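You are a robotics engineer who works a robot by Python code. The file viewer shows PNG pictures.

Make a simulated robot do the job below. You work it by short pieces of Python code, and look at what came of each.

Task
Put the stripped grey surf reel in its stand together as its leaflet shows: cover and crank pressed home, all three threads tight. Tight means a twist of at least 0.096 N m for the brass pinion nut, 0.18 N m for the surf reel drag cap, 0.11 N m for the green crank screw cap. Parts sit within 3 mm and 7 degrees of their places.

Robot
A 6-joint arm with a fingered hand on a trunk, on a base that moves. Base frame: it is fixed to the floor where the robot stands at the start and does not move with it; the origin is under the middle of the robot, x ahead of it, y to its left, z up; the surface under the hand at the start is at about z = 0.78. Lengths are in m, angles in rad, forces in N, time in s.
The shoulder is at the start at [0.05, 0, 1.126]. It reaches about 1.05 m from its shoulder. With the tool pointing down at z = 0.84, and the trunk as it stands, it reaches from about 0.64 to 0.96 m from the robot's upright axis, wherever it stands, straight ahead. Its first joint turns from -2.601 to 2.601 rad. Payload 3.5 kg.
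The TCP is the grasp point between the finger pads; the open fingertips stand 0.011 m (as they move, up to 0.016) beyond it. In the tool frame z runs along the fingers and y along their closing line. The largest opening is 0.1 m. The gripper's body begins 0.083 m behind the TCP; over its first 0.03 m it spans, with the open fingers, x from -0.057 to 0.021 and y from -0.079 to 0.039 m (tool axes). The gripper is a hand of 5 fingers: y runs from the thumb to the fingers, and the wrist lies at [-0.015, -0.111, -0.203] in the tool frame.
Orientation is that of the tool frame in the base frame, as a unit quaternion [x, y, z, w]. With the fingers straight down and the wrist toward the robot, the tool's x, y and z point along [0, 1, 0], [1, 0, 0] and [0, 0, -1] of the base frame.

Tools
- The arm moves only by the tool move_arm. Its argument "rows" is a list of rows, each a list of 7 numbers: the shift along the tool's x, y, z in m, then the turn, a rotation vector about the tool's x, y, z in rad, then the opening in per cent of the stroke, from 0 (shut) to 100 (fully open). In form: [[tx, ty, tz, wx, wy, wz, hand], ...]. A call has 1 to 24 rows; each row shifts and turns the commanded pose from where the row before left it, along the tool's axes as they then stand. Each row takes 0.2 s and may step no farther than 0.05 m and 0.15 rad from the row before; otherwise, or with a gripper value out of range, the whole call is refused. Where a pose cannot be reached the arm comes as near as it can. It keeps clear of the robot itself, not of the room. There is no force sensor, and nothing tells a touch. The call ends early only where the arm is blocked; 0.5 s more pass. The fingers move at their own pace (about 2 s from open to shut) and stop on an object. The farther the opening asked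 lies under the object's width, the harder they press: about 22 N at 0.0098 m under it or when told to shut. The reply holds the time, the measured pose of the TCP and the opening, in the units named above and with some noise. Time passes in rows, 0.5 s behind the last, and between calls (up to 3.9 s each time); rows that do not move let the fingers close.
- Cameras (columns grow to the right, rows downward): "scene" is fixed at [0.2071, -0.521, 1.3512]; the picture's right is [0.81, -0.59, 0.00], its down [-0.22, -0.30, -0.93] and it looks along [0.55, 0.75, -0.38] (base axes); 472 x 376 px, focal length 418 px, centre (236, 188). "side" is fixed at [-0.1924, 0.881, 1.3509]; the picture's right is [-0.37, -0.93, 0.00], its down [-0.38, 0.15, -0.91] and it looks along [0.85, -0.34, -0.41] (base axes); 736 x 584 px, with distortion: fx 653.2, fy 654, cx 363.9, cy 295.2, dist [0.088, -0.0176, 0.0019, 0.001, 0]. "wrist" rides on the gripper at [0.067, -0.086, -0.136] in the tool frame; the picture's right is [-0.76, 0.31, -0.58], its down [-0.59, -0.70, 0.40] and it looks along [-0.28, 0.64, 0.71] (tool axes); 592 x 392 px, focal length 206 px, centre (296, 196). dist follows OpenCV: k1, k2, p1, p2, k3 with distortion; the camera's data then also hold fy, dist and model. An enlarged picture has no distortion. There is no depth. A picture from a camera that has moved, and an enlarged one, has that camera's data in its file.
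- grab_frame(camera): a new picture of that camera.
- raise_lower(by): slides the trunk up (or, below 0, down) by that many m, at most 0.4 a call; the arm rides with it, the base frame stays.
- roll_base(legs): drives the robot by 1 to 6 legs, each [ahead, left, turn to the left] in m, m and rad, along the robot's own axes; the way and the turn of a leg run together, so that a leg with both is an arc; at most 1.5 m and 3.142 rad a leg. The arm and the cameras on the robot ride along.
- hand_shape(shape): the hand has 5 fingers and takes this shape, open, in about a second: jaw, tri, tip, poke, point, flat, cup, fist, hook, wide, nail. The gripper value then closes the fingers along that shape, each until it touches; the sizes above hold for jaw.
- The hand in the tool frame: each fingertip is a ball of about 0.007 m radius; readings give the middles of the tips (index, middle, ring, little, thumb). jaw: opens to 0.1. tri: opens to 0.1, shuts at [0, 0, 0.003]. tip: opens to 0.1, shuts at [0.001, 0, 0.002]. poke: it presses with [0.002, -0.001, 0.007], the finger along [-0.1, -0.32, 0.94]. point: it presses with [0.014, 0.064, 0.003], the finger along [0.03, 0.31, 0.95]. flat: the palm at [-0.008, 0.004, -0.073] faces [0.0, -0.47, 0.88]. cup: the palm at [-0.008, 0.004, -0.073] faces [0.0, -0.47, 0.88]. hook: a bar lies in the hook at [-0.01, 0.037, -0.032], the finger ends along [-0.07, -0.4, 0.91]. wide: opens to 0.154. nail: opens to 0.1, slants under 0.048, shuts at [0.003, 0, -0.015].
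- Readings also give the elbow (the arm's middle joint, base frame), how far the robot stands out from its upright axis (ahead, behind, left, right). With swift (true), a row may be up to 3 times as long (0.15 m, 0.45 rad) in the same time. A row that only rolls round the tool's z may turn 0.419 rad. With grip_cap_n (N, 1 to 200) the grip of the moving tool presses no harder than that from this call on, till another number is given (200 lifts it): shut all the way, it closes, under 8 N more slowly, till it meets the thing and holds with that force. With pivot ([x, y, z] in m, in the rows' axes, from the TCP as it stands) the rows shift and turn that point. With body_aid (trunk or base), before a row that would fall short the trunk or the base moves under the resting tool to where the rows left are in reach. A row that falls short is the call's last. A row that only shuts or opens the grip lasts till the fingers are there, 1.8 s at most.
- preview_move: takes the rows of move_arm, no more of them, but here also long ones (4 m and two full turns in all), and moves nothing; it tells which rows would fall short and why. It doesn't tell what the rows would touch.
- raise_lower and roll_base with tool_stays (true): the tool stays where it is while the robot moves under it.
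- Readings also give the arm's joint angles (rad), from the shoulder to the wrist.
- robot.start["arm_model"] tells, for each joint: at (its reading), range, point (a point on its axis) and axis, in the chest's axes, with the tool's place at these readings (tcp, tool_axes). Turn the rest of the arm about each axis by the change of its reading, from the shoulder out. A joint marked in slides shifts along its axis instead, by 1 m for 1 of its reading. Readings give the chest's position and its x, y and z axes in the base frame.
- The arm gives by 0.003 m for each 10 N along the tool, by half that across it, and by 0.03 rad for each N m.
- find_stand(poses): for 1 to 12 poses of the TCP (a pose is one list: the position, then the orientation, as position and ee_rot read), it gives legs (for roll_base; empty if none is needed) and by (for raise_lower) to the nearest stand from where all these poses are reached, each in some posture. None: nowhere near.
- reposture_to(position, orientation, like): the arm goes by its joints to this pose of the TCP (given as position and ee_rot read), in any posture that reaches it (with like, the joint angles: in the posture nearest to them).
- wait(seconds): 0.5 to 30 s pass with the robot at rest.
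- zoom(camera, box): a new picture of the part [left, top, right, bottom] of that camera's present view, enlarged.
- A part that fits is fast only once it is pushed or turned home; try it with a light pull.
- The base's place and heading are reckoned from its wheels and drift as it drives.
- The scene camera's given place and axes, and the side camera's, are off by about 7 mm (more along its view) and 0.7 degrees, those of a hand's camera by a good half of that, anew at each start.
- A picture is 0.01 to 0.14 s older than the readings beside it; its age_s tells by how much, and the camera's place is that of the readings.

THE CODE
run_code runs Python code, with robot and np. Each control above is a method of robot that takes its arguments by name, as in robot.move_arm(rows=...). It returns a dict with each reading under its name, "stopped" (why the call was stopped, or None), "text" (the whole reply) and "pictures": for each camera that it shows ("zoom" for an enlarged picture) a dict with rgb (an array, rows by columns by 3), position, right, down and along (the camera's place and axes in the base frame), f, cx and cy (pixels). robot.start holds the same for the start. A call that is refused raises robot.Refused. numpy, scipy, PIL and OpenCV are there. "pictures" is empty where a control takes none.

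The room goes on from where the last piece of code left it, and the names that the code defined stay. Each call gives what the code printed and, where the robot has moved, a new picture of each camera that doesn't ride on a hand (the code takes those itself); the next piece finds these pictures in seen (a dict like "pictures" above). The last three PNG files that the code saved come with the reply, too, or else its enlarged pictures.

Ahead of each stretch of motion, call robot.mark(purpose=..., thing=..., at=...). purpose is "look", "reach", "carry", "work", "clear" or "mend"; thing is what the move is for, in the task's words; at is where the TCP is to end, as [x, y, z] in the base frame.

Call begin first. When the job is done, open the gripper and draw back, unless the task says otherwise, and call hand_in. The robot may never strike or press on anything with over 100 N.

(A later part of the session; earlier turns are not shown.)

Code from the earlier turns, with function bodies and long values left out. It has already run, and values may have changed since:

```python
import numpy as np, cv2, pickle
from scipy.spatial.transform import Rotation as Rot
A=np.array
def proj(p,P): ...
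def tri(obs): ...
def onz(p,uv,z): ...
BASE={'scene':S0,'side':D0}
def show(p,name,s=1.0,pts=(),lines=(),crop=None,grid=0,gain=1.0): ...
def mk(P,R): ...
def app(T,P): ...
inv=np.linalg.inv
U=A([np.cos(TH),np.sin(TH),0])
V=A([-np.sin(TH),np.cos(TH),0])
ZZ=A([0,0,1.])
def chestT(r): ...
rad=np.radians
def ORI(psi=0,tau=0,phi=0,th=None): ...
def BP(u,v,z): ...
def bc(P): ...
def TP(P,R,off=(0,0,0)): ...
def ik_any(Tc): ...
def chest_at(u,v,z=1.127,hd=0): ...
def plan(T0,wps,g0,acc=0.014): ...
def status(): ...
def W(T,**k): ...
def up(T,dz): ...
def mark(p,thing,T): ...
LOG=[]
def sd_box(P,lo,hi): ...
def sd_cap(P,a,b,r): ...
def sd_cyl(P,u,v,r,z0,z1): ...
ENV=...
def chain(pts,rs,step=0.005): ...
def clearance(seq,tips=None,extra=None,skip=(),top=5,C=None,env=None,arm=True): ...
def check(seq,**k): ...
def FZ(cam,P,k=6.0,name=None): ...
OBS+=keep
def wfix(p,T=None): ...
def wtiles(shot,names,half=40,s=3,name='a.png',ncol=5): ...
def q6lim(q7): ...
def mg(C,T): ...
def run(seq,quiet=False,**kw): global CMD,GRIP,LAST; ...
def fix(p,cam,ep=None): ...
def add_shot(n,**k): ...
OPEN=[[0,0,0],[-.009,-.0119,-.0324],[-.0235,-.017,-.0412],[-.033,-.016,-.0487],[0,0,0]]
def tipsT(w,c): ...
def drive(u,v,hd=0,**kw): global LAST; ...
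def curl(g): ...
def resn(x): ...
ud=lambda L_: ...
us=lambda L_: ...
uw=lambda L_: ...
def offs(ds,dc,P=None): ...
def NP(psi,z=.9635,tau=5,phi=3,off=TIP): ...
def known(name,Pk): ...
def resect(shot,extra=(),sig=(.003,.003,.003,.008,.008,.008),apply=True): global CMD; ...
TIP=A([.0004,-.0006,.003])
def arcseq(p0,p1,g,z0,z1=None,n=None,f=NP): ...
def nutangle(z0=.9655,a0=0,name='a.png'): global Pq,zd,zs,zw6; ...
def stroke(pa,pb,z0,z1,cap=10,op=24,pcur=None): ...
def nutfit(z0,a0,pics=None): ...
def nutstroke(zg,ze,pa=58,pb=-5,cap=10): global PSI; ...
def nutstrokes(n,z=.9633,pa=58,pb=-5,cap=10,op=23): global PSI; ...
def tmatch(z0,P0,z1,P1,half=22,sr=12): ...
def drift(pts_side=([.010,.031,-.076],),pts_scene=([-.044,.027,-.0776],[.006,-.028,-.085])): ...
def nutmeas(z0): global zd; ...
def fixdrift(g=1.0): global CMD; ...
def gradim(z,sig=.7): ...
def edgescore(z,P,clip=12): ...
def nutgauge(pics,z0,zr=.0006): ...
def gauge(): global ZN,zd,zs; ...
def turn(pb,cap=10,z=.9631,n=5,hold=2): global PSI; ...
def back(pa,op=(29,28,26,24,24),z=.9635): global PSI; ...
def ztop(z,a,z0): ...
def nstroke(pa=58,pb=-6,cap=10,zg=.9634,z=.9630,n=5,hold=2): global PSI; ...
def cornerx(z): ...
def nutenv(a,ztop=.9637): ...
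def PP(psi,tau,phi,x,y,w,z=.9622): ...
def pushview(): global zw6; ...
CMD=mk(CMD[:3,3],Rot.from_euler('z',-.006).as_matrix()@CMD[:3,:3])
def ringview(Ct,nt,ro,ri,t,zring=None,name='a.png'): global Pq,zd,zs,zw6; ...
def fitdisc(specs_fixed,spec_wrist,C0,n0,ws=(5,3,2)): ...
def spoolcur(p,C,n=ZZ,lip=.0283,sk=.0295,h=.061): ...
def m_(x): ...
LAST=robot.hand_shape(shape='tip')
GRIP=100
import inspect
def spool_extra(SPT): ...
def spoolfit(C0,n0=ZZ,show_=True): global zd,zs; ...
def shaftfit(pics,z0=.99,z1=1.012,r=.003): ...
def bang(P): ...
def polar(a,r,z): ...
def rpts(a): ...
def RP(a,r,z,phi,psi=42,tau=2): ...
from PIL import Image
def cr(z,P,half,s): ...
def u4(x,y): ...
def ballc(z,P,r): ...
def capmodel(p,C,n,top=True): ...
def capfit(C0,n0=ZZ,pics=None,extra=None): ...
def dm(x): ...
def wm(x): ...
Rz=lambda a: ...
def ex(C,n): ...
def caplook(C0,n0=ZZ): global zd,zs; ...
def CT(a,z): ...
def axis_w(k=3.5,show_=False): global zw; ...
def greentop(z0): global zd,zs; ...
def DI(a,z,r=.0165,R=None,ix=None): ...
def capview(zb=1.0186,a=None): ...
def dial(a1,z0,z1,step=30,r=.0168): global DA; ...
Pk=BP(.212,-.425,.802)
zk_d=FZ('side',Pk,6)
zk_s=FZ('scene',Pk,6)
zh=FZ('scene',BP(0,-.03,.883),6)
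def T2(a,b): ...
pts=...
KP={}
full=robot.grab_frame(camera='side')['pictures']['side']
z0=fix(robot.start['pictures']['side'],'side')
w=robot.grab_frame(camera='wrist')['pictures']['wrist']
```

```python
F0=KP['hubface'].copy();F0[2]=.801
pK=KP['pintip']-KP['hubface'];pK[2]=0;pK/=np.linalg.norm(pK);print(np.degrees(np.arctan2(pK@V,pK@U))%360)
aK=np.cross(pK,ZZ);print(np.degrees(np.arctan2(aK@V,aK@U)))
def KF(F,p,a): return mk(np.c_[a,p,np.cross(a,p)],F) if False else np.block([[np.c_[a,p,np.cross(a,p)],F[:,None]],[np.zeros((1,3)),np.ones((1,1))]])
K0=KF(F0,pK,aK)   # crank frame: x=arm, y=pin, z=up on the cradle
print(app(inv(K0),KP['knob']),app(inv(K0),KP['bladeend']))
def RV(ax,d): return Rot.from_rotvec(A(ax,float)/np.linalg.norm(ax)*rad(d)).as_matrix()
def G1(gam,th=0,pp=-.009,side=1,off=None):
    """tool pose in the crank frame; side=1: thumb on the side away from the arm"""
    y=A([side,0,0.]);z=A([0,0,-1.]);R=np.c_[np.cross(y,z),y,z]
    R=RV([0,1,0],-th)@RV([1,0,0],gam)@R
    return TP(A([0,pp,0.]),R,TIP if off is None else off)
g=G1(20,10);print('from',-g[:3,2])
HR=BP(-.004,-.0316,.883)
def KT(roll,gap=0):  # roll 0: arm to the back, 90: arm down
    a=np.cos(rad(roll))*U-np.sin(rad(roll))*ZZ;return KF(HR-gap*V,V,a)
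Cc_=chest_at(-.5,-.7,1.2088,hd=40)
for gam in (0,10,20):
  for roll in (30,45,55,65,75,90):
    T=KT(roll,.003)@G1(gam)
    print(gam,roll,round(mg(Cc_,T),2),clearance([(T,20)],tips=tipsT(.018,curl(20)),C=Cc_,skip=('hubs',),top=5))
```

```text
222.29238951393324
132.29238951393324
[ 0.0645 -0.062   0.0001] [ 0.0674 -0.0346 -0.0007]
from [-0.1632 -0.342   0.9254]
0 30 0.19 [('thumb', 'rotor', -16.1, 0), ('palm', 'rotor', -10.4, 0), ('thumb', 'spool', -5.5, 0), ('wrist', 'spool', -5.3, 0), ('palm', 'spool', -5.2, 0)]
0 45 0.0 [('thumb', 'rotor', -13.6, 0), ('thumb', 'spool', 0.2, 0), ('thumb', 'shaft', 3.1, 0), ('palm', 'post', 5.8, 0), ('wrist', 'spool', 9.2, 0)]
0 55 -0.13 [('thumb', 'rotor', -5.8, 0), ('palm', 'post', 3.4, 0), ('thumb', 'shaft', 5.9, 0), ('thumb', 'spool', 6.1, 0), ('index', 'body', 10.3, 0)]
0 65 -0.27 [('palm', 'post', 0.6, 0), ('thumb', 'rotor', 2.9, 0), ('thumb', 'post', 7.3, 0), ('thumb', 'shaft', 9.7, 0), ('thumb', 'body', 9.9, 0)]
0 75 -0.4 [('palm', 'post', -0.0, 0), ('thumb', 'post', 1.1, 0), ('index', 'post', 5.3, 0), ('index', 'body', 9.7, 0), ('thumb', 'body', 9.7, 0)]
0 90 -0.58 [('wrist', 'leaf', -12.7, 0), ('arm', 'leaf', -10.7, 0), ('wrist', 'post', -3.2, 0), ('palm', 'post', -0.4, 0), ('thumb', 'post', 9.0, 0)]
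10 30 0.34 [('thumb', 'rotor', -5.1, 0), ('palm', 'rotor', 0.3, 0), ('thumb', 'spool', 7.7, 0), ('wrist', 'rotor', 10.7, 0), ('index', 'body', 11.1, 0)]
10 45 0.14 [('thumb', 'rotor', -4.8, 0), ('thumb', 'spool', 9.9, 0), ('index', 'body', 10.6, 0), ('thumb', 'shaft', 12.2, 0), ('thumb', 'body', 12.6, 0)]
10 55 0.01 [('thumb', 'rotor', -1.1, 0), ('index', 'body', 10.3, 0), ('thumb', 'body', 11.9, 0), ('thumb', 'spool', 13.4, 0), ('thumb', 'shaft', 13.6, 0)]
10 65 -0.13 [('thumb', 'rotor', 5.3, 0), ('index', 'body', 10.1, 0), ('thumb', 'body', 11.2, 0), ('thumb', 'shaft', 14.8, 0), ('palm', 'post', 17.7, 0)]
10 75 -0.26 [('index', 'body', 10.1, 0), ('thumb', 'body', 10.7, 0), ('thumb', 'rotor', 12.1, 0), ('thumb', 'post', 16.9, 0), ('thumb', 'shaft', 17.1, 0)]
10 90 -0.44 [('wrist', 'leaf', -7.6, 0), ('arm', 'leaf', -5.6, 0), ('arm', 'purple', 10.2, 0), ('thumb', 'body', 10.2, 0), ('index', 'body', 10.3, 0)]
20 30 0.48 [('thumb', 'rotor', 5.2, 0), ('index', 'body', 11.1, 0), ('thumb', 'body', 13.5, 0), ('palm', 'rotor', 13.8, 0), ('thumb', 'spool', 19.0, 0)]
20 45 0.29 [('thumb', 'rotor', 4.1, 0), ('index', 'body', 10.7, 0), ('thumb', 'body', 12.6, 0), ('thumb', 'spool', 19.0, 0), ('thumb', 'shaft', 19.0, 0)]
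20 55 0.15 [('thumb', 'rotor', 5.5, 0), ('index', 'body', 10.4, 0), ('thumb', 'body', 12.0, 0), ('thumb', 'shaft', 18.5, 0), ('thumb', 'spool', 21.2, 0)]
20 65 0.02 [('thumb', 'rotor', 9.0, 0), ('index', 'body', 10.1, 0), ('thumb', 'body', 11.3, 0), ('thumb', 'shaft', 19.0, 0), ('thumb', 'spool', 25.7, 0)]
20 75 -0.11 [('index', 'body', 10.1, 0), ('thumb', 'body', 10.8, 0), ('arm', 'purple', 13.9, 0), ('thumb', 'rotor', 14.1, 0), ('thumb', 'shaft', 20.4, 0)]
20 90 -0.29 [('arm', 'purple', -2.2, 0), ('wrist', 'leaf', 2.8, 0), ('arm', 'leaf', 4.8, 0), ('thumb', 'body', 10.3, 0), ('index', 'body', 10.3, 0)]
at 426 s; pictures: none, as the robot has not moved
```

```python
def base_ok(u,v,m=.37):
    du=max(-.2-u,0,u-.35);dv=max(-.543-v,0);return np.hypot(du,dv)>=m and v>-1.38+.36
res=[]
for u in np.arange(-.66,.0,.03):
  for v in np.arange(-1.0,-.1,.04):
    if not base_ok(u,v): continue
    if base_ok(u,v,.45): continue
    row=[]
    for T in [K0@G1(10)]+[KT(r,.003)@G1(10) for r in (55,65,75)]+[KT(-60,.003)@G1(10)]:
        wr=bc(app(T,A([-.015,-.111,-.203])));hd=np.degrees(np.arctan2(wr[1]-v,wr[0]-u))
        Cc_=chest_at(u,v,1.2088,hd=hd);m=mg(Cc_,T)
        c=[x for x in clearance([(T,20)],tips=tipsT(.018,curl(20)),C=Cc_,skip=('hubs','crank','cradle','table'),top=30) if x[0]=='arm'] if m>0 else []
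        row.append((round(float(m),2),c[0][2] if c else None))
    print(round(u,2),round(v,2),row)
print(clearance([(K0@G1(10),26)],tips=tipsT(.026,curl(26)),arm=False,skip=('crank','cradle'),top=6))
```

```text
-0.63 -0.64 [(-0.66, None), (-0.28, None), (-0.43, None), (-0.58, None), (0.43, None)]
-0.63 -0.6 [(-0.64, None), (-0.17, None), (-0.32, None), (-0.47, None), (0.41, None)]
-0.63 -0.56 [(-0.63, None), (-0.06, None), (-0.21, None), (-0.36, None), (0.39, None)]
-0.63 -0.52 [(-0.62, None), (0.05, None), (-0.12, None), (-0.27, None), (0.36, None)]
-0.63 -0.48 [(-0.62, None), (0.14, None), (-0.02, None), (-0.18, None), (0.34, None)]
-0.63 -0.44 [(-0.63, None), (0.23, None), (0.06, None), (-0.1, None), (0.31, None)]
-0.63 -0.4 [(-0.65, None), (0.31, None), (0.14, None), (-0.02, None), (0.29, None)]
-0.63 -0.36 [(-0.67, None), (0.36, None), (0.21, None), (0.04, 48.5), (0.24, None)]
-0.63 -0.32 [(-0.71, None), (0.35, None), (0.21, None), (0.06, 48.5), (0.16, None)]
-0.63 -0.28 [(-0.75, None), (0.34, None), (0.19, None), (0.05, 48.5), (0.07, None)]
-0.63 -0.24 [(-0.8, None), (0.34, None), (0.19, 53.2), (0.04, 48.1), (-0.02, None)]
-0.63 -0.2 [(-0.85, None), (0.33, None), (0.18, 49.0), (0.03, 42.7), (-0.12, None)]
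-0.63 -0.16 [(-0.92, None), (0.32, None), (0.17, 44.6), (0.02, 37.0), (-0.25, None)]
-0.63 -0.12 [(-0.99, None), (0.31, 47.7), (0.16, 39.6), (0.01, 31.5), (-0.18, None)]
-0.6 -0.72 [(-0.59, None), (-0.42, None), (-0.56, None), (-0.7, None), (0.31, None)]
-0.6 -0.68 [(-0.55, None), (-0.29, None), (-0.43, None), (-0.57, None), (0.44, None)]
-0.6 -0.64 [(-0.52, None), (-0.16, None), (-0.31, None), (-0.46, None), (0.42, None)]
-0.6 -0.6 [(-0.5, None), (-0.04, None), (-0.2, None), (-0.34, None), (0.4, None)]
-0.6 -0.56 [(-0.48, None), (0.07, None), (-0.09, None), (-0.24, None), (0.37, None)]
-0.6 -0.52 [(-0.47, None), (0.17, None), (0.01, None), (-0.14, None), (0.35, None)]
-0.6 -0.48 [(-0.48, None), (0.27, None), (0.11, None), (-0.05, None), (0.32, None)]
-0.6 -0.44 [(-0.49, None), (0.37, None), (0.2, None), (0.04, 48.5), (0.29, None)]
-0.6 -0.4 [(-0.5, None), (0.38, None), (0.24, None), (0.1, 48.5), (0.26, None)]
-0.6 -0.36 [(-0.53, None), (0.37, None), (0.23, None), (0.09, 48.5), (0.18, None)]
-0.6 -0.32 [(-0.56, None), (0.36, None), (0.22, None), (0.07, 48.5), (0.1, None)]
-0.6 -0.28 [(-0.61, None), (0.35, None), (0.2, None), (0.06, 48.5), (0.02, None)]
-0.6 -0.24 [(-0.66, None), (0.35, None), (0.19, 54.2), (0.05, 48.5), (-0.04, None)]
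-0.6 -0.2 [(-0.71, None), (0.34, None), (0.19, 49.9), (0.04, 44.0), (-0.1, None)]
-0.6 -0.16 [(-0.78, None), (0.33, None), (0.18, 45.5), (0.03, 38.1), (-0.23, None)]
-0.6 -0.12 [(-0.85, None), (0.32, 48.3), (0.17, 40.3), (0.02, 32.4), (-0.19, None)]
-0.57 -0.76 [(-0.5, None), (-0.45, None), (-0.58, None), (-0.71, None), (0.22, None)]
-0.57 -0.72 [(-0.45, None), (-0.31, None), (-0.45, None), (-0.58, None), (0.38, None)]
-0.57 -0.68 [(-0.41, None), (-0.18, None), (-0.32, None), (-0.46, None), (0.43, None)]
-0.57 -0.64 [(-0.38, None), (-0.05, None), (-0.2, None), (-0.34, None), (0.41, None)]
-0.57 -0.6 [(-0.35, None), (0.07, None), (-0.08, None), (-0.22, None), (0.38, None)]
-0.57 -0.56 [(-0.34, None), (0.19, None), (0.03, None), (-0.11, None), (0.36, None)]
-0.54 -0.8 [(-0.42, None), (-0.49, None), (-0.62, None), (-0.74, None), (0.11, None)]
-0.54 -0.76 [(-0.36, None), (-0.34, None), (-0.48, None), (-0.6, None), (0.28, None)]
-0.54 -0.72 [(-0.31, None), (-0.2, None), (-0.34, None), (-0.47, None), (0.44, None)]
-0.51 -0.84 [(-0.35, None), (-0.54, None), (-0.66, None), (-0.78, None), (-0.01, None)]
-0.51 -0.8 [(-0.28, None), (-0.39, None), (-0.52, None), (-0.64, None), (0.16, None)]
-0.51 -0.76 [(-0.22, None), (-0.24, None), (-0.37, None), (-0.5, None), (0.33, None)]
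-0.48 -0.88 [(-0.29, None), (-0.61, None), (-0.72, None), (-0.84, None), (-0.14, None)]
-0.48 -0.84 [(-0.21, None), (-0.45, None), (-0.57, None), (-0.69, None), (0.04, None)]
-0.48 -0.8 [(-0.14, None), (-0.29, None), (-0.42, None), (-0.54, None), (0.21, None)]
-0.45 -0.88 [(-0.16, None), (-0.52, None), (-0.63, None), (-0.75, None), (-0.1, None)]
-0.45 -0.84 [(-0.08, None), (-0.36, None), (-0.48, None), (-0.59, None), (0.08, None)]
-0.42 -0.92 [(-0.11, None), (-0.6, None), (-0.71, None), (-0.82, None), (-0.24, None)]
-0.42 -0.88 [(-0.03, None), (-0.44, None), (-0.55, None), (-0.66, None), (-0.06, None)]
-0.39 -0.92 [(0.01, 3.9), (-0.53, None), (-0.63, None), (-0.73, None), (-0.21, None)]
-0.39 -0.88 [(0.09, 3.9), (-0.36, None), (-0.46, None), (-0.57, None), (-0.03, None)]
-0.36 -0.96 [(0.03, 3.9), (-0.63, None), (-0.72, None), (-0.82, None), (-0.37, None)]
-0.36 -0.92 [(0.09, 3.9), (-0.45, None), (-0.55, None), (-0.65, None), (-0.19, None)]
-0.36 -0.88 [(0.1, 3.9), (-0.28, None), (-0.38, None), (-0.49, None), (-0.01, None)]
-0.33 -0.96 [(0.1, 3.9), (-0.56, None), (-0.65, None), (-0.75, None), (-0.36, None)]
-0.33 -0.92 [(0.11, 3.9), (-0.38, None), (-0.48, None), (-0.57, None), (-0.17, None)]
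-0.3 -0.96 [(0.12, 3.9), (-0.5, None), (-0.58, None), (-0.67, None), (-0.34, None)]
-0.3 -0.92 [(0.12, 3.9), (-0.32, None), (-0.41, None), (-0.5, None), (-0.16, None)]
-0.27 -0.96 [(0.13, 3.9), (-0.44, None), (-0.52, None), (-0.61, None), (-0.33, None)]
-0.27 -0.92 [(0.13, 3.9), (-0.26, None), (-0.34, None), (-0.43, None), (-0.15, None)]
-0.24 -0.96 [(0.14, 3.9), (-0.38, None), (-0.46, None), (-0.54, None), (-0.33, None)]
-0.24 -0.92 [(0.15, 3.9), (-0.2, None), (-0.28, None), (-0.36, None), (-0.14, None)]
-0.21 -0.96 [(0.16, 3.9), (-0.33, None), (-0.4, None), (-0.48, None), (-0.33, None)]
-0.21 -0.92 [(0.16, 3.9), (-0.14, None), (-0.22, None), (-0.3, None), (-0.15, None)]
-0.18 -0.96 [(0.17, 3.9), (-0.28, None), (-0.35, None), (-0.43, None), (-0.34, None)]
-0.18 -0.92 [(0.18, 3.9), (-0.09, None), (-0.17, None), (-0.24, None), (-0.15, None)]
-0.15 -0.96 [(0.19, 3.9), (-0.24, None), (-0.3, None), (-0.37, None), (-0.35, None)]
-0.15 -0.92 [(0.2, 3.9), (-0.05, None), (-0.12, None), (-0.19, None), (-0.16, None)]
-0.12 -0.96 [(0.21, 3.9), (-0.2, None), (-0.26, None), (-0.33, None), (-0.36, None)]
-0.12 -0.92 [(0.22, 3.9), (-0.01, None), (-0.07, None), (-0.14, None), (-0.18, None)]
-0.09 -0.96 [(0.23, 3.9), (-0.17, None), (-0.22, None), (-0.28, None), (-0.38, None)]
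-0.09 -0.92 [(0.24, 3.9), (0.03, -23.2), (-0.03, None), (-0.1, None), (-0.2, None)]
-0.06 -0.96 [(0.25, 3.9), (-0.14, None), (-0.19, None), (-0.25, None), (-0.41, None)]
-0.06 -0.92 [(0.26, 3.9), (0.06, -22.5), (0.01, -21.7), (-0.06, None), (-0.23, None)]
-0.03 -0.96 [(0.27, 3.9), (-0.11, None), (-0.16, None), (-0.21, None), (-0.44, None)]
-0.03 -0.92 [(0.28, 3.9), (0.08, -19.6), (0.04, -15.4), (-0.02, None), (-0.26, None)]
0.0 -0.96 [(0.29, 3.9), (-0.1, None), (-0.13, None), (-0.18, None), (-0.47, None)]
0.0 -0.92 [(0.22, 3.9), (0.1, -15.9), (0.06, -11.5), (0.01, -12.1), (-0.29, None)]
[('wrist', 'wall', 1.9, 0), ('thumb', 'table', 13.5, 0), ('index', 'table', 13.8, 0), ('ring', 'table', 42.7, 0), ('middle', 'table', 43.8, 0), ('little', 'table', 51.9, 0)]
at 426 s; pictures: none, as the robot has not moved
```

```python
stands=[(u,v) for u in (-.56,-.58,-.61) for v in np.arange(-.56,-.15,.04)]
for gam in (20,28,35):
  for th in (0,5,12,20):
    T=KT(90,.0)@G1(gam,th,pp=-.007);best=[]
    for u,v in stands:
        Cc_=chest_at(u,v,1.2088,hd=0);m=mg(Cc_,T)
        best.append((m,u,v))
    best.sort(reverse=True);m,u,v=best[0];Cc_=chest_at(u,v,1.2088)
    print(gam,th,round(m,2),round(u,2),round(v,2),np.round(ik_any(inv(Cc_)@T),2),clearance([(T,20)],tips=tipsT(.018,curl(20)),C=Cc_,skip=('hubs','body'),top=4))
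```

```text
20 0 0.04 -0.56 -0.44 [-0.43  1.29  0.    0.31  0.65 -1.97  0.82] [('wrist', 'leaf', 2.8, 0), ('arm', 'leaf', 4.8, 0), ('thumb', 'shaft', 20.0, 0), ('thumb', 'rotor', 20.2, 0)]
20 5 0.1 -0.56 -0.44 [-0.43  1.31  0.    0.3   0.61 -1.91  0.79] [('thumb', 'rotor', 17.6, 0), ('thumb', 'shaft', 18.5, 0), ('wrist', 'leaf', 19.6, 0), ('arm', 'leaf', 21.6, 0)]
20 12 0.19 -0.56 -0.44 [-0.44  1.33  0.    0.28  0.55 -1.82  0.76] [('thumb', 'rotor', 13.7, 0), ('thumb', 'shaft', 16.9, 0), ('index', 'nutS', 22.6, 0), ('thumb', 'nutS', 23.0, 0)]
20 20 0.29 -0.56 -0.44 [-0.46  1.35  0.    0.26  0.49 -1.72  0.73] [('thumb', 'rotor', 8.8, 0), ('thumb', 'shaft', 15.2, 0), ('index', 'nutS', 22.5, 0), ('thumb', 'nutS', 23.1, 0)]
28 0 0.12 -0.56 -0.44 [-0.4   1.29  0.    0.29  0.71 -1.89  0.91] [('wrist', 'leaf', 14.8, 0), ('arm', 'leaf', 16.8, 0), ('thumb', 'rotor', 20.4, 0), ('thumb', 'shaft', 21.5, 0)]
28 5 0.18 -0.56 -0.48 [-0.46  1.31  0.    0.3   0.7  -1.8   0.92] [('thumb', 'rotor', 18.2, 0), ('thumb', 'shaft', 20.2, 0), ('index', 'nutS', 22.7, 0), ('thumb', 'nutS', 23.0, 0)]
28 12 0.28 -0.56 -0.48 [-0.47  1.33  0.    0.28  0.64 -1.72  0.88] [('thumb', 'rotor', 14.8, 0), ('thumb', 'shaft', 18.8, 0), ('index', 'nutS', 22.6, 0), ('thumb', 'nutS', 23.1, 0)]
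28 20 0.39 -0.56 -0.48 [-0.48  1.35  0.    0.25  0.58 -1.62  0.84] [('thumb', 'rotor', 10.9, 0), ('thumb', 'shaft', 17.7, 0), ('index', 'nutS', 22.5, 0), ('thumb', 'nutS', 23.2, 0)]
35 0 0.22 -0.56 -0.48 [-0.44  1.28  0.    0.29  0.79 -1.79  1.02] [('thumb', 'rotor', 20.7, 0), ('thumb', 'shaft', 22.5, 0), ('index', 'nutS', 22.8, 0), ('thumb', 'nutS', 22.9, 0)]
35 5 0.28 -0.56 -0.48 [-0.44  1.3   0.    0.27  0.75 -1.73  0.98] [('thumb', 'rotor', 18.8, 0), ('thumb', 'shaft', 21.5, 0), ('index', 'nutS', 22.8, 0), ('thumb', 'nutS', 23.0, 0)]
35 12 0.36 -0.56 -0.48 [-0.45  1.32  0.    0.26  0.69 -1.64  0.94] [('thumb', 'rotor', 16.0, 0), ('thumb', 'shaft', 20.4, 0), ('index', 'nutS', 22.7, 0), ('thumb', 'nutS', 23.1, 0)]
35 20 0.47 -0.56 -0.48 [-0.47  1.33  0.    0.23  0.63 -1.54  0.89] [('thumb', 'rotor', 13.2, 0), ('thumb', 'shaft', 19.6, 0), ('index', 'nutS', 22.6, 0), ('thumb', 'nutS', 23.2, 0)]
at 426 s; pictures: none, as the robot has not moved
```

```python
def support(cam,xy,base):
    z=fix(robot.start['pictures'][cam],cam);P=bc(onz(z,xy,.8));O=bc(z['position']);d=(P-O)[:2];d/=np.linalg.norm(d);n=A([-d[1],d[0]])
    s=(O[:2]-base)@n
    if s<0: n=-n;s=-s
    print(cam,'normal',np.degrees(np.arctan2(n[1],n[0])).round(0),'support',s.round(3))
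support('side',(498,505),A([-.605,.295]));support('scene',(24,270),A([-.617,-.005]))
KN=app(K0,A([.0645,-.062,0]))
def crankS():
    S=chain([A([0,.009,0.]),A([0,.0,0.])],[.0025,.0025],.003)+chain([A([0,-.008,0.]),A([0,-.016,0.])],[.0115,.0115],.004)+chain([A([.008,-.021,0.]),A([.067,-.035,0.])],[.005,.005],.004)+chain([A([.0645,-.036,0.]),A([.0645,-.048,0.])],[.004,.004],.004)+[[.0645,-.062,0,.017]]
    return A(S)
CS=crankS()
def crank_env(K):
    S=CS.copy();S[:,:3]=A([bc(app(K,p)) for p in CS[:,:3]])
    return lambda P:(np.linalg.norm(P[:,None,:]-S[None,:,:3],axis=-1)-S[None,:,3]).min(1)
ENV['crank']=crank_env(K0)
out=[]
for (u,v) in ((-.57,-.48),(-.57,-.52),(-.57,-.56),(-.56,-.6),(-.55,-.66)):
    Cc_=chest_at(u,v,1.2088)
    mi=[round(float(mg(Cc_,KT(90,0)@G1(g_,3,pp=-.007))),2) for g_ in (25,30,35)]
    best=[]
    for ps in (70,80,90,100,110):
      for tau in (-20,-10,0,10):
        for ph in (-20,-12,-5):
            T=TP(KN,ORI(ps,tau,ph),TIP);m=mg(Cc_,T)
            if m<.03: continue
            c=clearance([(T,44)],tips=tipsT(.044,OPEN),C=Cc_,skip=('crank','cradle','table'),top=2)
            best.append((c[0][2],round(float(m),2),ps,tau,ph,c[0][:2]))
    best.sort(reverse=True);print(u,v,mi,best[:4])
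```

```text
side normal 38.0 support 0.223
scene normal -22.0 support 0.163
-0.57 -0.48 [0.07, 0.14, 0.22] [(0.2, 0.17, 70, -20, -20, ('arm', 'sample')), (-3.5, 0.04, 80, -20, -20, ('arm', 'sample')), (-4.6, 0.05, 70, -10, -20, ('arm', 'sample')), (-16.5, 0.26, 70, -20, -12, ('arm', 'sample'))]
-0.57 -0.52 [-0.02, 0.05, 0.13] [(9.8, 0.19, 70, -20, -20, ('arm', 'sample')), (7.4, 0.05, 80, -20, -20, ('arm', 'sample')), (6.5, 0.06, 70, -10, -20, ('arm', 'sample')), (-7.4, 0.26, 70, -20, -12, ('arm', 'sample'))]
-0.57 -0.56 [-0.12, -0.04, 0.04] [(19.3, 0.19, 70, -20, -20, ('arm', 'sample')), (18.4, 0.05, 80, -20, -20, ('arm', 'sample')), (16.8, 0.06, 70, -10, -20, ('arm', 'sample')), (2.1, 0.14, 80, -20, -12, ('arm', 'sample'))]
-0.56 -0.6 [-0.18, -0.1, -0.02] [(28.8, 0.23, 70, -20, -20, ('arm', 'sample')), (28.7, 0.09, 80, -20, -20, ('arm', 'sample')), (27.3, 0.1, 70, -10, -20, ('arm', 'sample')), (12.2, 0.17, 80, -20, -12, ('arm', 'sample'))]
-0.55 -0.66 [-0.31, -0.23, -0.15] [(44.4, 0.1, 80, -20, -20, ('arm', 'sample')), (42.9, 0.11, 70, -10, -20, ('arm', 'sample')), (42.4, 0.24, 70, -20, -20, ('arm', 'sample')), (27.0, 0.05, 90, -20, -12, ('arm', 'sample'))]
at 426 s; pictures: none, as the robot has not moved
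```

```python
for (u,v) in ((-.52,-.5),(-.52,-.54),(-.52,-.58),(-.52,-.62),(-.52,-.68),(-.52,-.74)):
    Cc_=chest_at(u,v,1.2088)
    mi=[round(float(mg(Cc_,KT(90,0)@G1(g_,3,pp=-.007))),2) for g_ in (25,30,35)]
    ci=clearance([(KT(90,0)@G1(30,3,pp=-.007),20)],tips=tipsT(.018,curl(20)),C=Cc_,skip=('hubs','body','rotor','shaft','nutS'),top=2) if mi[1]>0 else None
    best=[]
    for ps in (95,102,110,120):
      for tau in (-30,-20,-10,0):
        for ph in (-15,-10,-5,0):
            T=TP(KN,ORI(ps,tau,ph),TIP);m=mg(Cc_,T)
            if m<.03: continue
            c=clearance([(T,44)],tips=tipsT(.044,OPEN),C=Cc_,skip=('crank','cradle','table'),top=2)
            best.append((c[0][2],round(float(m),2),ps,tau,ph,c[0][:2]))
    best.sort(reverse=True);print(u,v,mi,ci,'\n    ',best[:4])
print('left')
for (u,v) in ((-.52,.05),(-.52,-.02),(-.52,-.08),(-.52,-.14)):
    Cc_=chest_at(u,v,1.2088);best=[]
    for ps in (-90,-80,-70,-60,-45,-30,-15):
      for tau in (-20,-10,0,10):
        for ph in (-10,0,10,20):
            T=TP(KN,ORI(ps,tau,ph),TIP);m=mg(Cc_,T)
            if m<.03: continue
            c=clearance([(T,44)],tips=tipsT(.044,OPEN),C=Cc_,skip=('crank','cradle','table'),top=2)
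            best.append((c[0][2],round(float(m),2),ps,tau,ph,c[0][:2]))
    best.sort(reverse=True);print(u,v,best[:5])
```

```text
-0.52 -0.5 [0.19, 0.24, 0.3] [('wrist', 'leaf', 27.8, 0), ('thumb', 'post', 29.3, 0)] 
     [(-3.9, 0.26, 95, -30, -15, ('arm', 'sample')), (-8.4, 0.17, 102, -30, -15, ('arm', 'sample')), (-10.5, 0.34, 95, -30, -10, ('arm', 'sample')), (-13.6, 0.25, 102, -30, -10, ('arm', 'sample'))]
-0.52 -0.54 [0.14, 0.22, 0.3] [('arm', 'purple', 22.4, 0), ('wrist', 'leaf', 27.8, 0)] 
     [(7.9, 0.26, 95, -30, -15, ('arm', 'sample')), (4.3, 0.17, 102, -30, -15, ('arm', 'sample')), (0.3, 0.34, 95, -30, -10, ('arm', 'sample')), (-1.5, 0.07, 110, -30, -15, ('arm', 'sample'))]
-0.52 -0.58 [0.03, 0.11, 0.19] [('arm', 'purple', 13.6, 0), ('wrist', 'leaf', 27.8, 0)] 
     [(19.2, 0.25, 95, -30, -15, ('arm', 'sample')), (16.6, 0.16, 102, -30, -15, ('arm', 'sample')), (11.5, 0.06, 110, -30, -15, ('arm', 'sample')), (11.1, 0.33, 95, -30, -10, ('arm', 'sample'))]
-0.52 -0.62 [-0.08, 0.0, 0.08] None 
     [(30.7, 0.24, 95, -30, -15, ('arm', 'sample')), (28.6, 0.14, 102, -30, -15, ('arm', 'sample')), (24.2, 0.04, 110, -30, -15, ('arm', 'sample')), (21.9, 0.31, 95, -30, -10, ('arm', 'sample'))]
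-0.52 -0.68 [-0.26, -0.18, -0.09] None 
     [(46.3, 0.19, 95, -30, -15, ('arm', 'sample')), (45.2, 0.1, 102, -30, -15, ('arm', 'sample')), (38.4, 0.08, 95, -20, -15, ('arm', 'sample')), (36.9, 0.17, 102, -30, -10, ('arm', 'sample'))]
-0.52 -0.74 [-0.46, -0.37, -0.29] None 
     [(61.1, 0.13, 95, -30, -15, ('arm', 'sample')), (61.1, 0.03, 102, -30, -15, ('arm', 'sample')), (52.0, 0.1, 102, -30, -10, ('arm', 'sample')), (50.6, 0.19, 95, -30, -10, ('arm', 'sample'))]
left
-0.52 0.05 [(42.0, 0.06, -90, -20, 10, ('wrist', 'leaf')), (35.6, 0.12, -80, -20, 10, ('cam', 'leaf')), (26.9, 0.03, -60, -20, 20, ('arm', 'purple')), (26.0, 0.31, -90, -10, 0, ('cam', 'leaf')), (21.4, 0.21, -90, -20, 0, ('wrist', 'leaf'))]
-0.52 -0.02 [(33.6, 0.2, -90, -20, 10, ('arm', 'purple')), (30.0, 0.26, -80, -20, 10, ('arm', 'purple')), (26.0, 0.45, -90, -10, 0, ('cam', 'leaf')), (21.4, 0.34, -90, -20, 0, ('wrist', 'leaf')), (19.6, 0.32, -70, -20, 10, ('cam', 'leaf'))]
-0.52 -0.08 [(21.6, 0.3, -90, -20, 10, ('arm', 'purple')), (21.4, 0.43, -90, -20, 0, ('wrist', 'leaf')), (19.8, 0.55, -90, -10, 0, ('arm', 'purple')), (18.6, 0.36, -80, -20, 10, ('arm', 'purple')), (13.5, 0.42, -70, -20, 10, ('arm', 'purple'))]
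-0.52 -0.14 [(21.4, 0.49, -90, -20, 0, ('wrist', 'leaf')), (12.6, 0.58, -80, -20, 0, ('cam', 'leaf')), (12.2, 0.56, -90, 0, -10, ('cam', 'leaf')), (11.3, 0.58, -90, -20, -10, ('wrist', 'leaf')), (9.7, 0.62, -90, -10, 0, ('arm', 'purple'))]
at 426 s; pictures: none, as the robot has not moved
```

```python
us=np.arange(.40,-.25,-.001);vs=np.arange(.15,-.60,-.001)
UU,VV=np.meshgrid(us,vs,indexing='ij')
import cv2
def ortho(z,h):
    Pw=(BP(0,0,0)[None,:]+UU.reshape(-1,1)*U+VV.reshape(-1,1)*V+A([0,0,h]))
    uv=proj(z,Pw).reshape(*UU.shape,2).astype(np.float32)
    return cv2.remap(z['rgb'],uv[...,0],uv[...,1],cv2.INTER_LINEAR)
zz_=FZ('scene',BP(.02,-.25,.78),1.8)
I=ortho(zz_,.7805).copy()
for h,col in ((.7835,(255,0,0)),(.82,(0,255,255)),(.95,(255,255,0))):
    P=np.c_[UU.ravel(),VV.ravel(),np.full(UU.size,h)][::1]
    d=np.full(len(P),9.)
    for k,f in ENV.items():
        if k in('table',): continue
        d=np.minimum(d,np.concatenate([f(P[i:i+40000]) for i in range(0,len(P),40000)]))
    M=(d.reshape(UU.shape)<0).astype(np.uint8);cs,_=cv2.findContours(M,cv2.RETR_LIST,cv2.CHAIN_APPROX_NONE);cv2.drawContours(I,cs,-1,col,1)
for v in np.arange(.1,-.6,-.1): cv2.putText(I,'%.1f'%v,(int((.15-v)*1000),640),0,.4,(255,255,255));cv2.line(I,(int((.15-v)*1000),600),(int((.15-v)*1000),650),(255,255,255))
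for u in np.arange(.3,-.25,-.1): cv2.putText(I,'%.1f'%u,(2,int((.4-u)*1000)),0,.4,(255,255,255));cv2.line(I,(0,int((.4-u)*1000)),(40,int((.4-u)*1000)),(255,255,255))
Image.fromarray(I).resize((1350,1170),Image.BICUBIC).save('a.png')
```

```text
at 426 s; pictures: a.png
```

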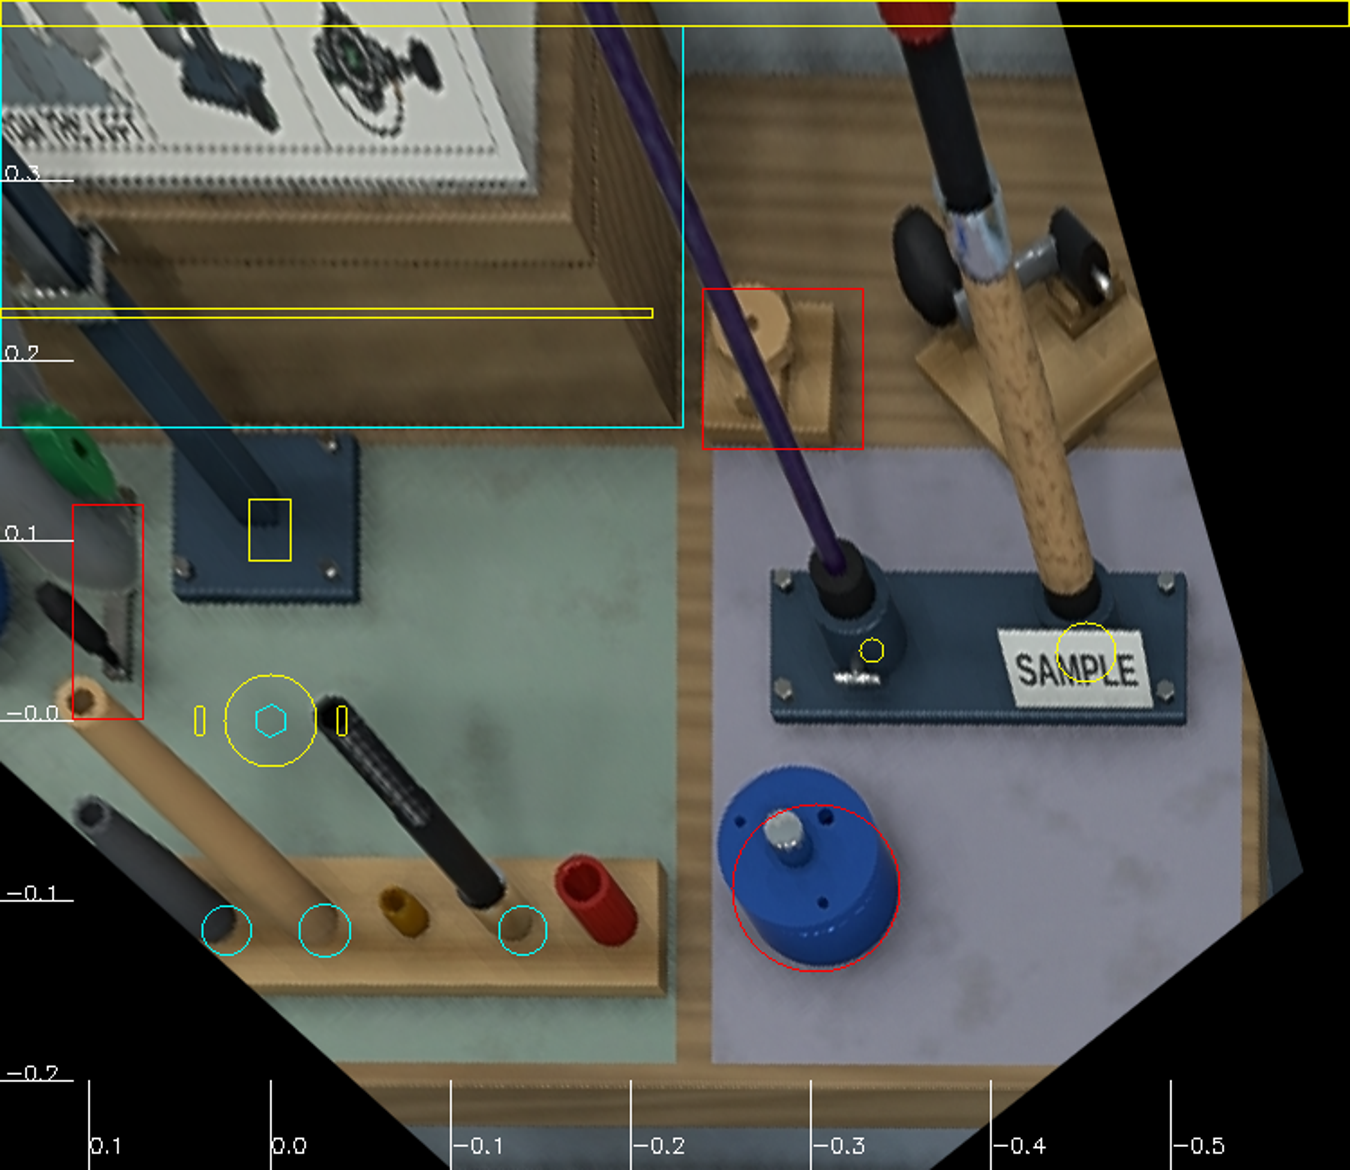

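```python
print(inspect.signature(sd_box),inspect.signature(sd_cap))
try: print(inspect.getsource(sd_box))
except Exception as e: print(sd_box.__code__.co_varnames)
def box(lo,hi):
    lo=A(lo);hi=A(hi);c=(lo+hi)/2;h=(hi-lo)/2
    def f(P):
        q=np.abs(P-c)-h;return np.linalg.norm(np.maximum(q,0),axis=1)+np.minimum(q.max(1),0)
    return f
ENV['rodplate']=box([-.002,-.51,.78],[.084,-.277,.789])
ENV['sockets']=lambda P: np.minimum(sd_cyl(P,.039,-.334,.025,.78,.826),sd_cyl(P,.038,-.453,.025,.78,.826))
ENV['plate']=box([.065,-.052,.78],[.16,.054,.79])
ENV['conetray']=box([-.152,-.22,.78],[-.078,.06,.806])
ENV['clamps']=lambda P: np.minimum(box([.078,-.026,.893],[.135,.026,.908])(P),box([.078,-.026,.957],[.135,.026,.972])(P))
SC=bc(fix(BASE['scene'],'scene')['position'])
def segd(p0,p1,q0,q1,n=60):
    t=np.linspace(0,1,n)[:,None];a=p0+(p1-p0)*t;b=q0+(q1-q0)*t;return np.linalg.norm(a[:,None]-b[None],axis=-1).min()
def los(u,v,T,tgt):
    wr=bc(app(T,A([-.015,-.111,-.203])));sho=A([u+.05,v,1.209]);mid=sho+(wr-sho)*.55
    return round(min(segd(SC,tgt,sho,mid)-.085,segd(SC,tgt,mid,wr)-.05,segd(SC,tgt,A([u,v,.9]),A([u+.03,v,1.25]))-.13),3)
for gam,th in ((38,-3),(30,5),(30,12),(35,10)):
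  T=KT(90,.0)@G1(gam,th,pp=-.006);o=[]
  for u,v in ((-.52,-.2),(-.52,-.26),(-.52,-.32),(-.52,-.4),(-.58,-.26),(-.58,-.32)):
    Cc_=chest_at(u,v,1.2088);o.append((u,v,round(float(mg(Cc_,T)),2),float(los(u,v,T,bc(HR)))))
  print(gam,th,o,'\n   ',clearance([(T,20)],tips=tipsT(.018,curl(20)),C=chest_at(-.52,-.26,1.2088),skip=('hubs','body','nutS','shaft'),top=4))
print('pick')
for u,v in ((-.52,-.6),(-.52,-.66),(-.52,-.72),(-.48,-.74),(-.45,-.84),(-.4,-.88)):
    Cc_=chest_at(u,v,1.2088);o=[]
    for gam in (0,-10,-20,-30):
        T=K0@G1(gam,-3,pp=-.011);m=mg(Cc_,T)
        o.append((gam,round(float(m),2),clearance([(T,28)],tips=tipsT(.028,curl(28)),C=Cc_,skip=('crank','table'),top=1)[0][:3] if m>0 else None))
    print(u,v,o)
```

```text
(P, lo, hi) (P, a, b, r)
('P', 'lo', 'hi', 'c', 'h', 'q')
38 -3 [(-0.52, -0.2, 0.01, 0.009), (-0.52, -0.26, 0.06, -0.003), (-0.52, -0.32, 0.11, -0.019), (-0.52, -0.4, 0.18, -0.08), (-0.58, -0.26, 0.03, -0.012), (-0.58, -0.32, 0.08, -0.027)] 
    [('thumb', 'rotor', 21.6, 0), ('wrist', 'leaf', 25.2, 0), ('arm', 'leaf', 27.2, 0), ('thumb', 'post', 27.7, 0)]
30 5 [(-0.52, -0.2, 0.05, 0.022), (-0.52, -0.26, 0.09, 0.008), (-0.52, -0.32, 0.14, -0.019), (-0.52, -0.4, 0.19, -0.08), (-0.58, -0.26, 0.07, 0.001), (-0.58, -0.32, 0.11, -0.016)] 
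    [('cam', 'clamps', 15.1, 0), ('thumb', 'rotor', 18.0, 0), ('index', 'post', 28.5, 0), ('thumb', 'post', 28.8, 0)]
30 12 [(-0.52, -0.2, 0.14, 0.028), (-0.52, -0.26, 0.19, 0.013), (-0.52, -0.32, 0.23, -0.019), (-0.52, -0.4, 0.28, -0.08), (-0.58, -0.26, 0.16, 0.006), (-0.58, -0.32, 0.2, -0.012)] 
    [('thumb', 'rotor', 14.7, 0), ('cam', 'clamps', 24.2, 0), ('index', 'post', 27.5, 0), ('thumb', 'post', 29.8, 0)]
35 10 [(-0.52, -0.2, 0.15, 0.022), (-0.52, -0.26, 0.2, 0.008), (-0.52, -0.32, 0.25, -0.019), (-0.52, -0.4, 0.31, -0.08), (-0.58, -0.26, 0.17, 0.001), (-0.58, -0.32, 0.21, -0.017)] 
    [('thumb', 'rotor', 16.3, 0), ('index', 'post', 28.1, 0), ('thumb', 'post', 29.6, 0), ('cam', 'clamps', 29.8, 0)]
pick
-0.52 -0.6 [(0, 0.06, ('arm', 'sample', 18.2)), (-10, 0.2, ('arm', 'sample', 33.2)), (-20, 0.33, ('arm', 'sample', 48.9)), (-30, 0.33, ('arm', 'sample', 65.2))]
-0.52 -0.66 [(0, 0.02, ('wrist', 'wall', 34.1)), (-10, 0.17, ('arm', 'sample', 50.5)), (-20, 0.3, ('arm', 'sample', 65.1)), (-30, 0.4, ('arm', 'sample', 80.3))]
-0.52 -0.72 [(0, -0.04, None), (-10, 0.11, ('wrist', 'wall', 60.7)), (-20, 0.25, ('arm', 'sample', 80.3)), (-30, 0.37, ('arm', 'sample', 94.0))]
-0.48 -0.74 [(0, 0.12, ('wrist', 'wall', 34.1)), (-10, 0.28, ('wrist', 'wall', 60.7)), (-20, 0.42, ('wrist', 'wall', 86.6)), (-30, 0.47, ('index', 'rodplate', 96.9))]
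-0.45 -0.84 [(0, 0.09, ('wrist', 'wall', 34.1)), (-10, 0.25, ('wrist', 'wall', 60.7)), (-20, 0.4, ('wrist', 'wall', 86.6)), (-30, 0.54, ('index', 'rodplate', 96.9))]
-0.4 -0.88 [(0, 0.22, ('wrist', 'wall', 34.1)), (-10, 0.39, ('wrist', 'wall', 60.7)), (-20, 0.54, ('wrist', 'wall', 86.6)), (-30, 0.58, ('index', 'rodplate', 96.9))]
at 426 s; pictures: none, as the robot has not moved
```

```python
w=wfix(w) if 'fixed' not in w else w
for z in (.15,.25,.35):
    print(z,[ (bc(onz(w,(x/2,y/2),z))[:2]-A([-.605,.295])).round(3).tolist() for x,y in ((590,632),(636,646),(682,705),(690,735))])
zb=robot.zoom(camera='wrist',box=[270,290,420,390])['pictures']['zoom'];Image.fromarray(zb['rgb']).resize((1184,784),Image.BICUBIC).save('a.png')
z0=fix(robot.start['pictures']['side'],'side')
for xy,z in (((1400,690),.74),((1352,705),.74),((1262,1168),.0),((1298,1168),.0)): print(bc(onz(z0,(xy[0]/2,xy[1]/2),z)).round(3))
```

```text
0.15 [[0.055, -0.307], [-0.092, -0.309], [-0.263, -0.209], [-0.296, -0.15]]
0.25 [[0.111, -0.296], [-0.022, -0.297], [-0.178, -0.207], [-0.208, -0.154]]
0.35 [[0.166, -0.285], [0.047, -0.286], [-0.093, -0.205], [-0.12, -0.157]]
[-0.206 -0.415  0.74 ]
[-0.196 -0.349  0.74 ]
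[-0.136 -0.504  0.   ]
[-0.162 -0.541  0.   ]
at 426 s; pictures: a.png
```

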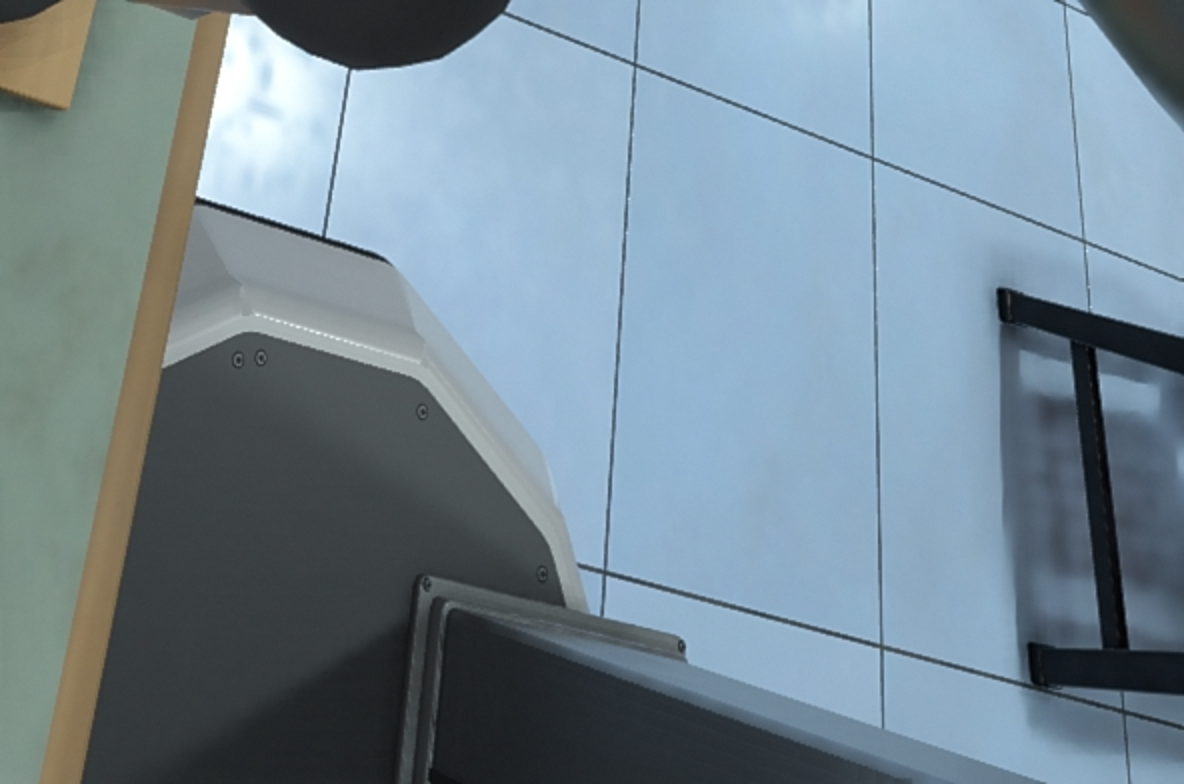

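```python
for x,y in ((797,658),(805,752)): print('stool',bc(onz(w,(x/2,y/2),0)).round(2))
Tr=TP(BP(-.02,.06,1.15),ORI(-75,0,0),TIP)
seq=plan(CMD,[W(Tr,g=36)],GRIP)
check(seq,top=3)
# the hand and arm while the base drives
worst=[]
for t in np.linspace(0,1,25):
    u=-.605+.075*t;v=.295-.955*t;T=Tr.copy();T[:3,3]+=.075*t*U-.955*t*V
    worst.append(clearance([(T,36)],C=chest_at(u,v,1.2085),top=1)[0][:3])
print(sorted(worst,key=lambda x:x[2])[:3])
```

```text
stool [-1.53 -0.16  0.  ]
stool [-1.54  0.12  0.  ]
10 rows; margin 0.1 dq max [0.02 0.02 0.   0.01 0.07 0.05 0.14] end q [ 0.37  1.88  0.    0.02 -0.19 -1.3   0.47]
  clear [('index', 'dcap', 35.3, 0), ('index', 'shaft', 42.2, 0), ('index', 'spool', 51.1, 0)]
[('index', 'sample', 52.2), ('index', 'sample', 52.8), ('index', 'purple', 53.1)]
at 426 s; pictures: none, as the robot has not moved
```

```python
Tpick=K0@G1(-8,-3,pp=-.0105)
mark('reach','crank',Tpick)
run(seq,quiet=True)
drive(-0.53,-0.665)
add_shot('w12a')
wtiles('w12a',['bolt1','bolt2','blue','purple','sample','boltFR','leafTR','cork'],half=60,s=2)
w=robot.grab_frame(camera='wrist')['pictures']['wrist'];Image.fromarray(w['rgb']).resize((1184,784),Image.BICUBIC).save('b.png')
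```

```text
leg [ 0.085 -0.953 -0.002]
reading - guess [ 3.9335 -8.5585  0.2726]
t 433.4 bench [ 0.0492 -0.9069  1.1549] err mm [ 2.7 -8.9  2. ] rot [-0.0015  0.0031 -0.0133] w 0.0368 chest z 1.2074
   tips [[0.0016, 0.0251, 0.0037], [-0.0087, -0.0118, -0.0332], [-0.0234, -0.0169, -0.0399], [-0.0329, -0.0166, -0.0485], [0.0003, -0.0257, 0.003]] q [0.386, 1.881, 0.0, 0.021, -0.19, -1.302, 0.463]
bolt1 out
bolt2 out
blue out
purple out
sample out
boltFR out
leafTR out
cork out
Traceback (most recent call last):
  File "code270", line 6, in <module>
    wtiles('w12a',['bolt1','bolt2','blue','purple','sample','boltFR','leafTR','cork'],half=60,s=2)
    ~~~~~~^^^^^^^^^^^^^^^^^^^^^^^^^^^^^^^^^^^^^^^^^^^^^^^^^^^^^^^^^^^^^^^^^^^^^^^^^^^^^^^^^^^^^^^^
  File "code51", line 24, in wtiles
    mosaic(ts,name,ncol)
    ~~~~~~^^^^^^^^^^^^^^
  File "code10", line 20, in mosaic
    w,h=tiles[0].size; n=len(tiles); M=Image.new('RGB',(w*min(ncol,n),h*((n+ncol-1)//ncol)))
        ~~~~~^^^
IndexError: list index out of range
at 433 s; pictures: scene, side
```

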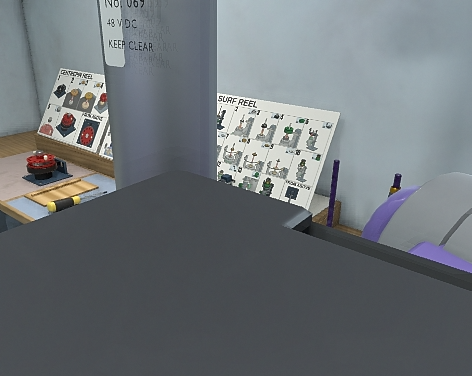

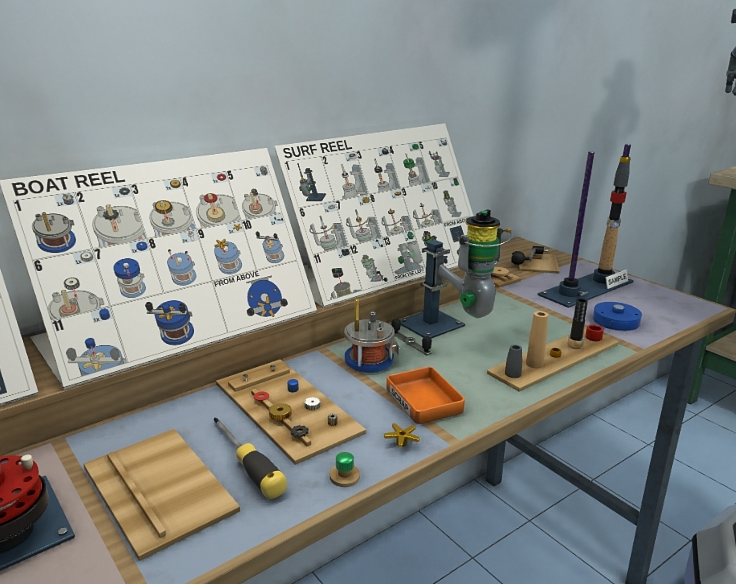

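```python
OBS[:]=[o for o in OBS if o[1]!='w12a']
Th=up(Tpick,.11);Th[:3,3]+=-.015*V-.01*U
wps=[W(TP(BP(.10,-.80,1.07),ORI(-10,0,0),TIP),g=34),W(TP(BP(.17,-.66,.98),ORI(70,0,0),TIP),g=32),W(Th,g=30)]
seq=plan(CMD,wps,GRIP)
print([round(float(mg(chestT(LAST),T)),2) for T,g in seq])
check(seq,top=5)
```

```text
[0.08, 0.07, 0.07, 0.07, 0.09, 0.11, 0.15, 0.19, 0.24, 0.29, 0.35, 0.36, 0.19, 0.1, 0.02, -0.01, -0.05, -0.08, -0.08, -0.08, -0.05, 0.03, 0.12, 0.2, 0.26, 0.27, 0.25]
27 rows; margin -0.08 dq max [0.06 0.02 0.   0.02 0.08 0.05 0.14] end q [-0.16  1.46  0.    0.28  0.56 -1.7  -2.21]
  clear [('wrist', 'wall', 65.7, 26), ('arm', 'wall', 67.7, 26), ('arm', 'sample', 71.2, 26), ('index', 'crank', 92.5, 26), ('thumb', 'crank', 97.1, 26)]
at 433 s; pictures: none, as the robot has not moved
```

```python
wps=[W(TP(BP(.12,-.80,1.06),ORI(-10,0,0),TIP),g=34),W(TP(BP(.20,-.66,.97),ORI(65,-10,-4),TIP),g=32),W(TP(BP(.215,-.54,.925),ORI(108,-12,-3),TIP),g=30),W(Th,g=30)]
seq=plan(CMD,wps,GRIP)
print([round(float(mg(chestT(LAST),T)),2) for T,g in seq])
check(seq,top=5)
```

```text
[0.08, 0.08, 0.09, 0.1, 0.12, 0.16, 0.2, 0.26, 0.32, 0.38, 0.43, 0.34, 0.23, 0.15, 0.13, 0.1, 0.09, 0.1, 0.12, 0.14, 0.17, 0.19, 0.21, 0.22, 0.19, 0.22, 0.24, 0.25]
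28 rows; margin 0.08 dq max [0.05 0.02 0.   0.02 0.08 0.05 0.14] end q [-0.16  1.46  0.    0.28  0.56 -1.7  -2.21]
  clear [('wrist', 'wall', 50.2, 24), ('arm', 'wall', 52.2, 24), ('arm', 'sample', 71.2, 27), ('index', 'crank', 92.5, 27), ('thumb', 'crank', 97.1, 27)]
at 433 s; pictures: none, as the robot has not moved
```

```python
run(seq,quiet=True);status()
add_shot('w12b')
wtiles('w12b',['bolt1','bolt2','blue','purple','sample','boltFR','leafTR','cork'],half=60,s=2,name='b.png')
zw=FZ('wrist',app(K0,A([.02,-.02,0])),2.5)
show(zw,'a.png',2,pts=[proj(zw,KP[k]) for k in KP],gain=1.2)
w=robot.grab_frame(camera='wrist')['pictures']['wrist'];Image.fromarray(w['rgb']).resize((1184,784),Image.BICUBIC).save('c.png')
```

```text
t 440.7 bench [ 0.2145 -0.4873  0.9159] err mm [  8.6 -12.5   1.9] rot [-0.0058  0.0076 -0.0111] w 0.0309 chest z 1.2084
   tips [[-0.0004, 0.0221, 0.0042], [-0.0097, -0.0123, -0.0322], [-0.0241, -0.0169, -0.0393], [-0.0329, -0.0166, -0.0485], [0.0006, -0.0245, 0.0033]] q [-0.143, 1.461, 0.0, 0.284, 0.555, -1.714, -2.215]
purple out
sample out
leafTR out
at 441 s; pictures: scene, side, b.png, a.png, c.png
```

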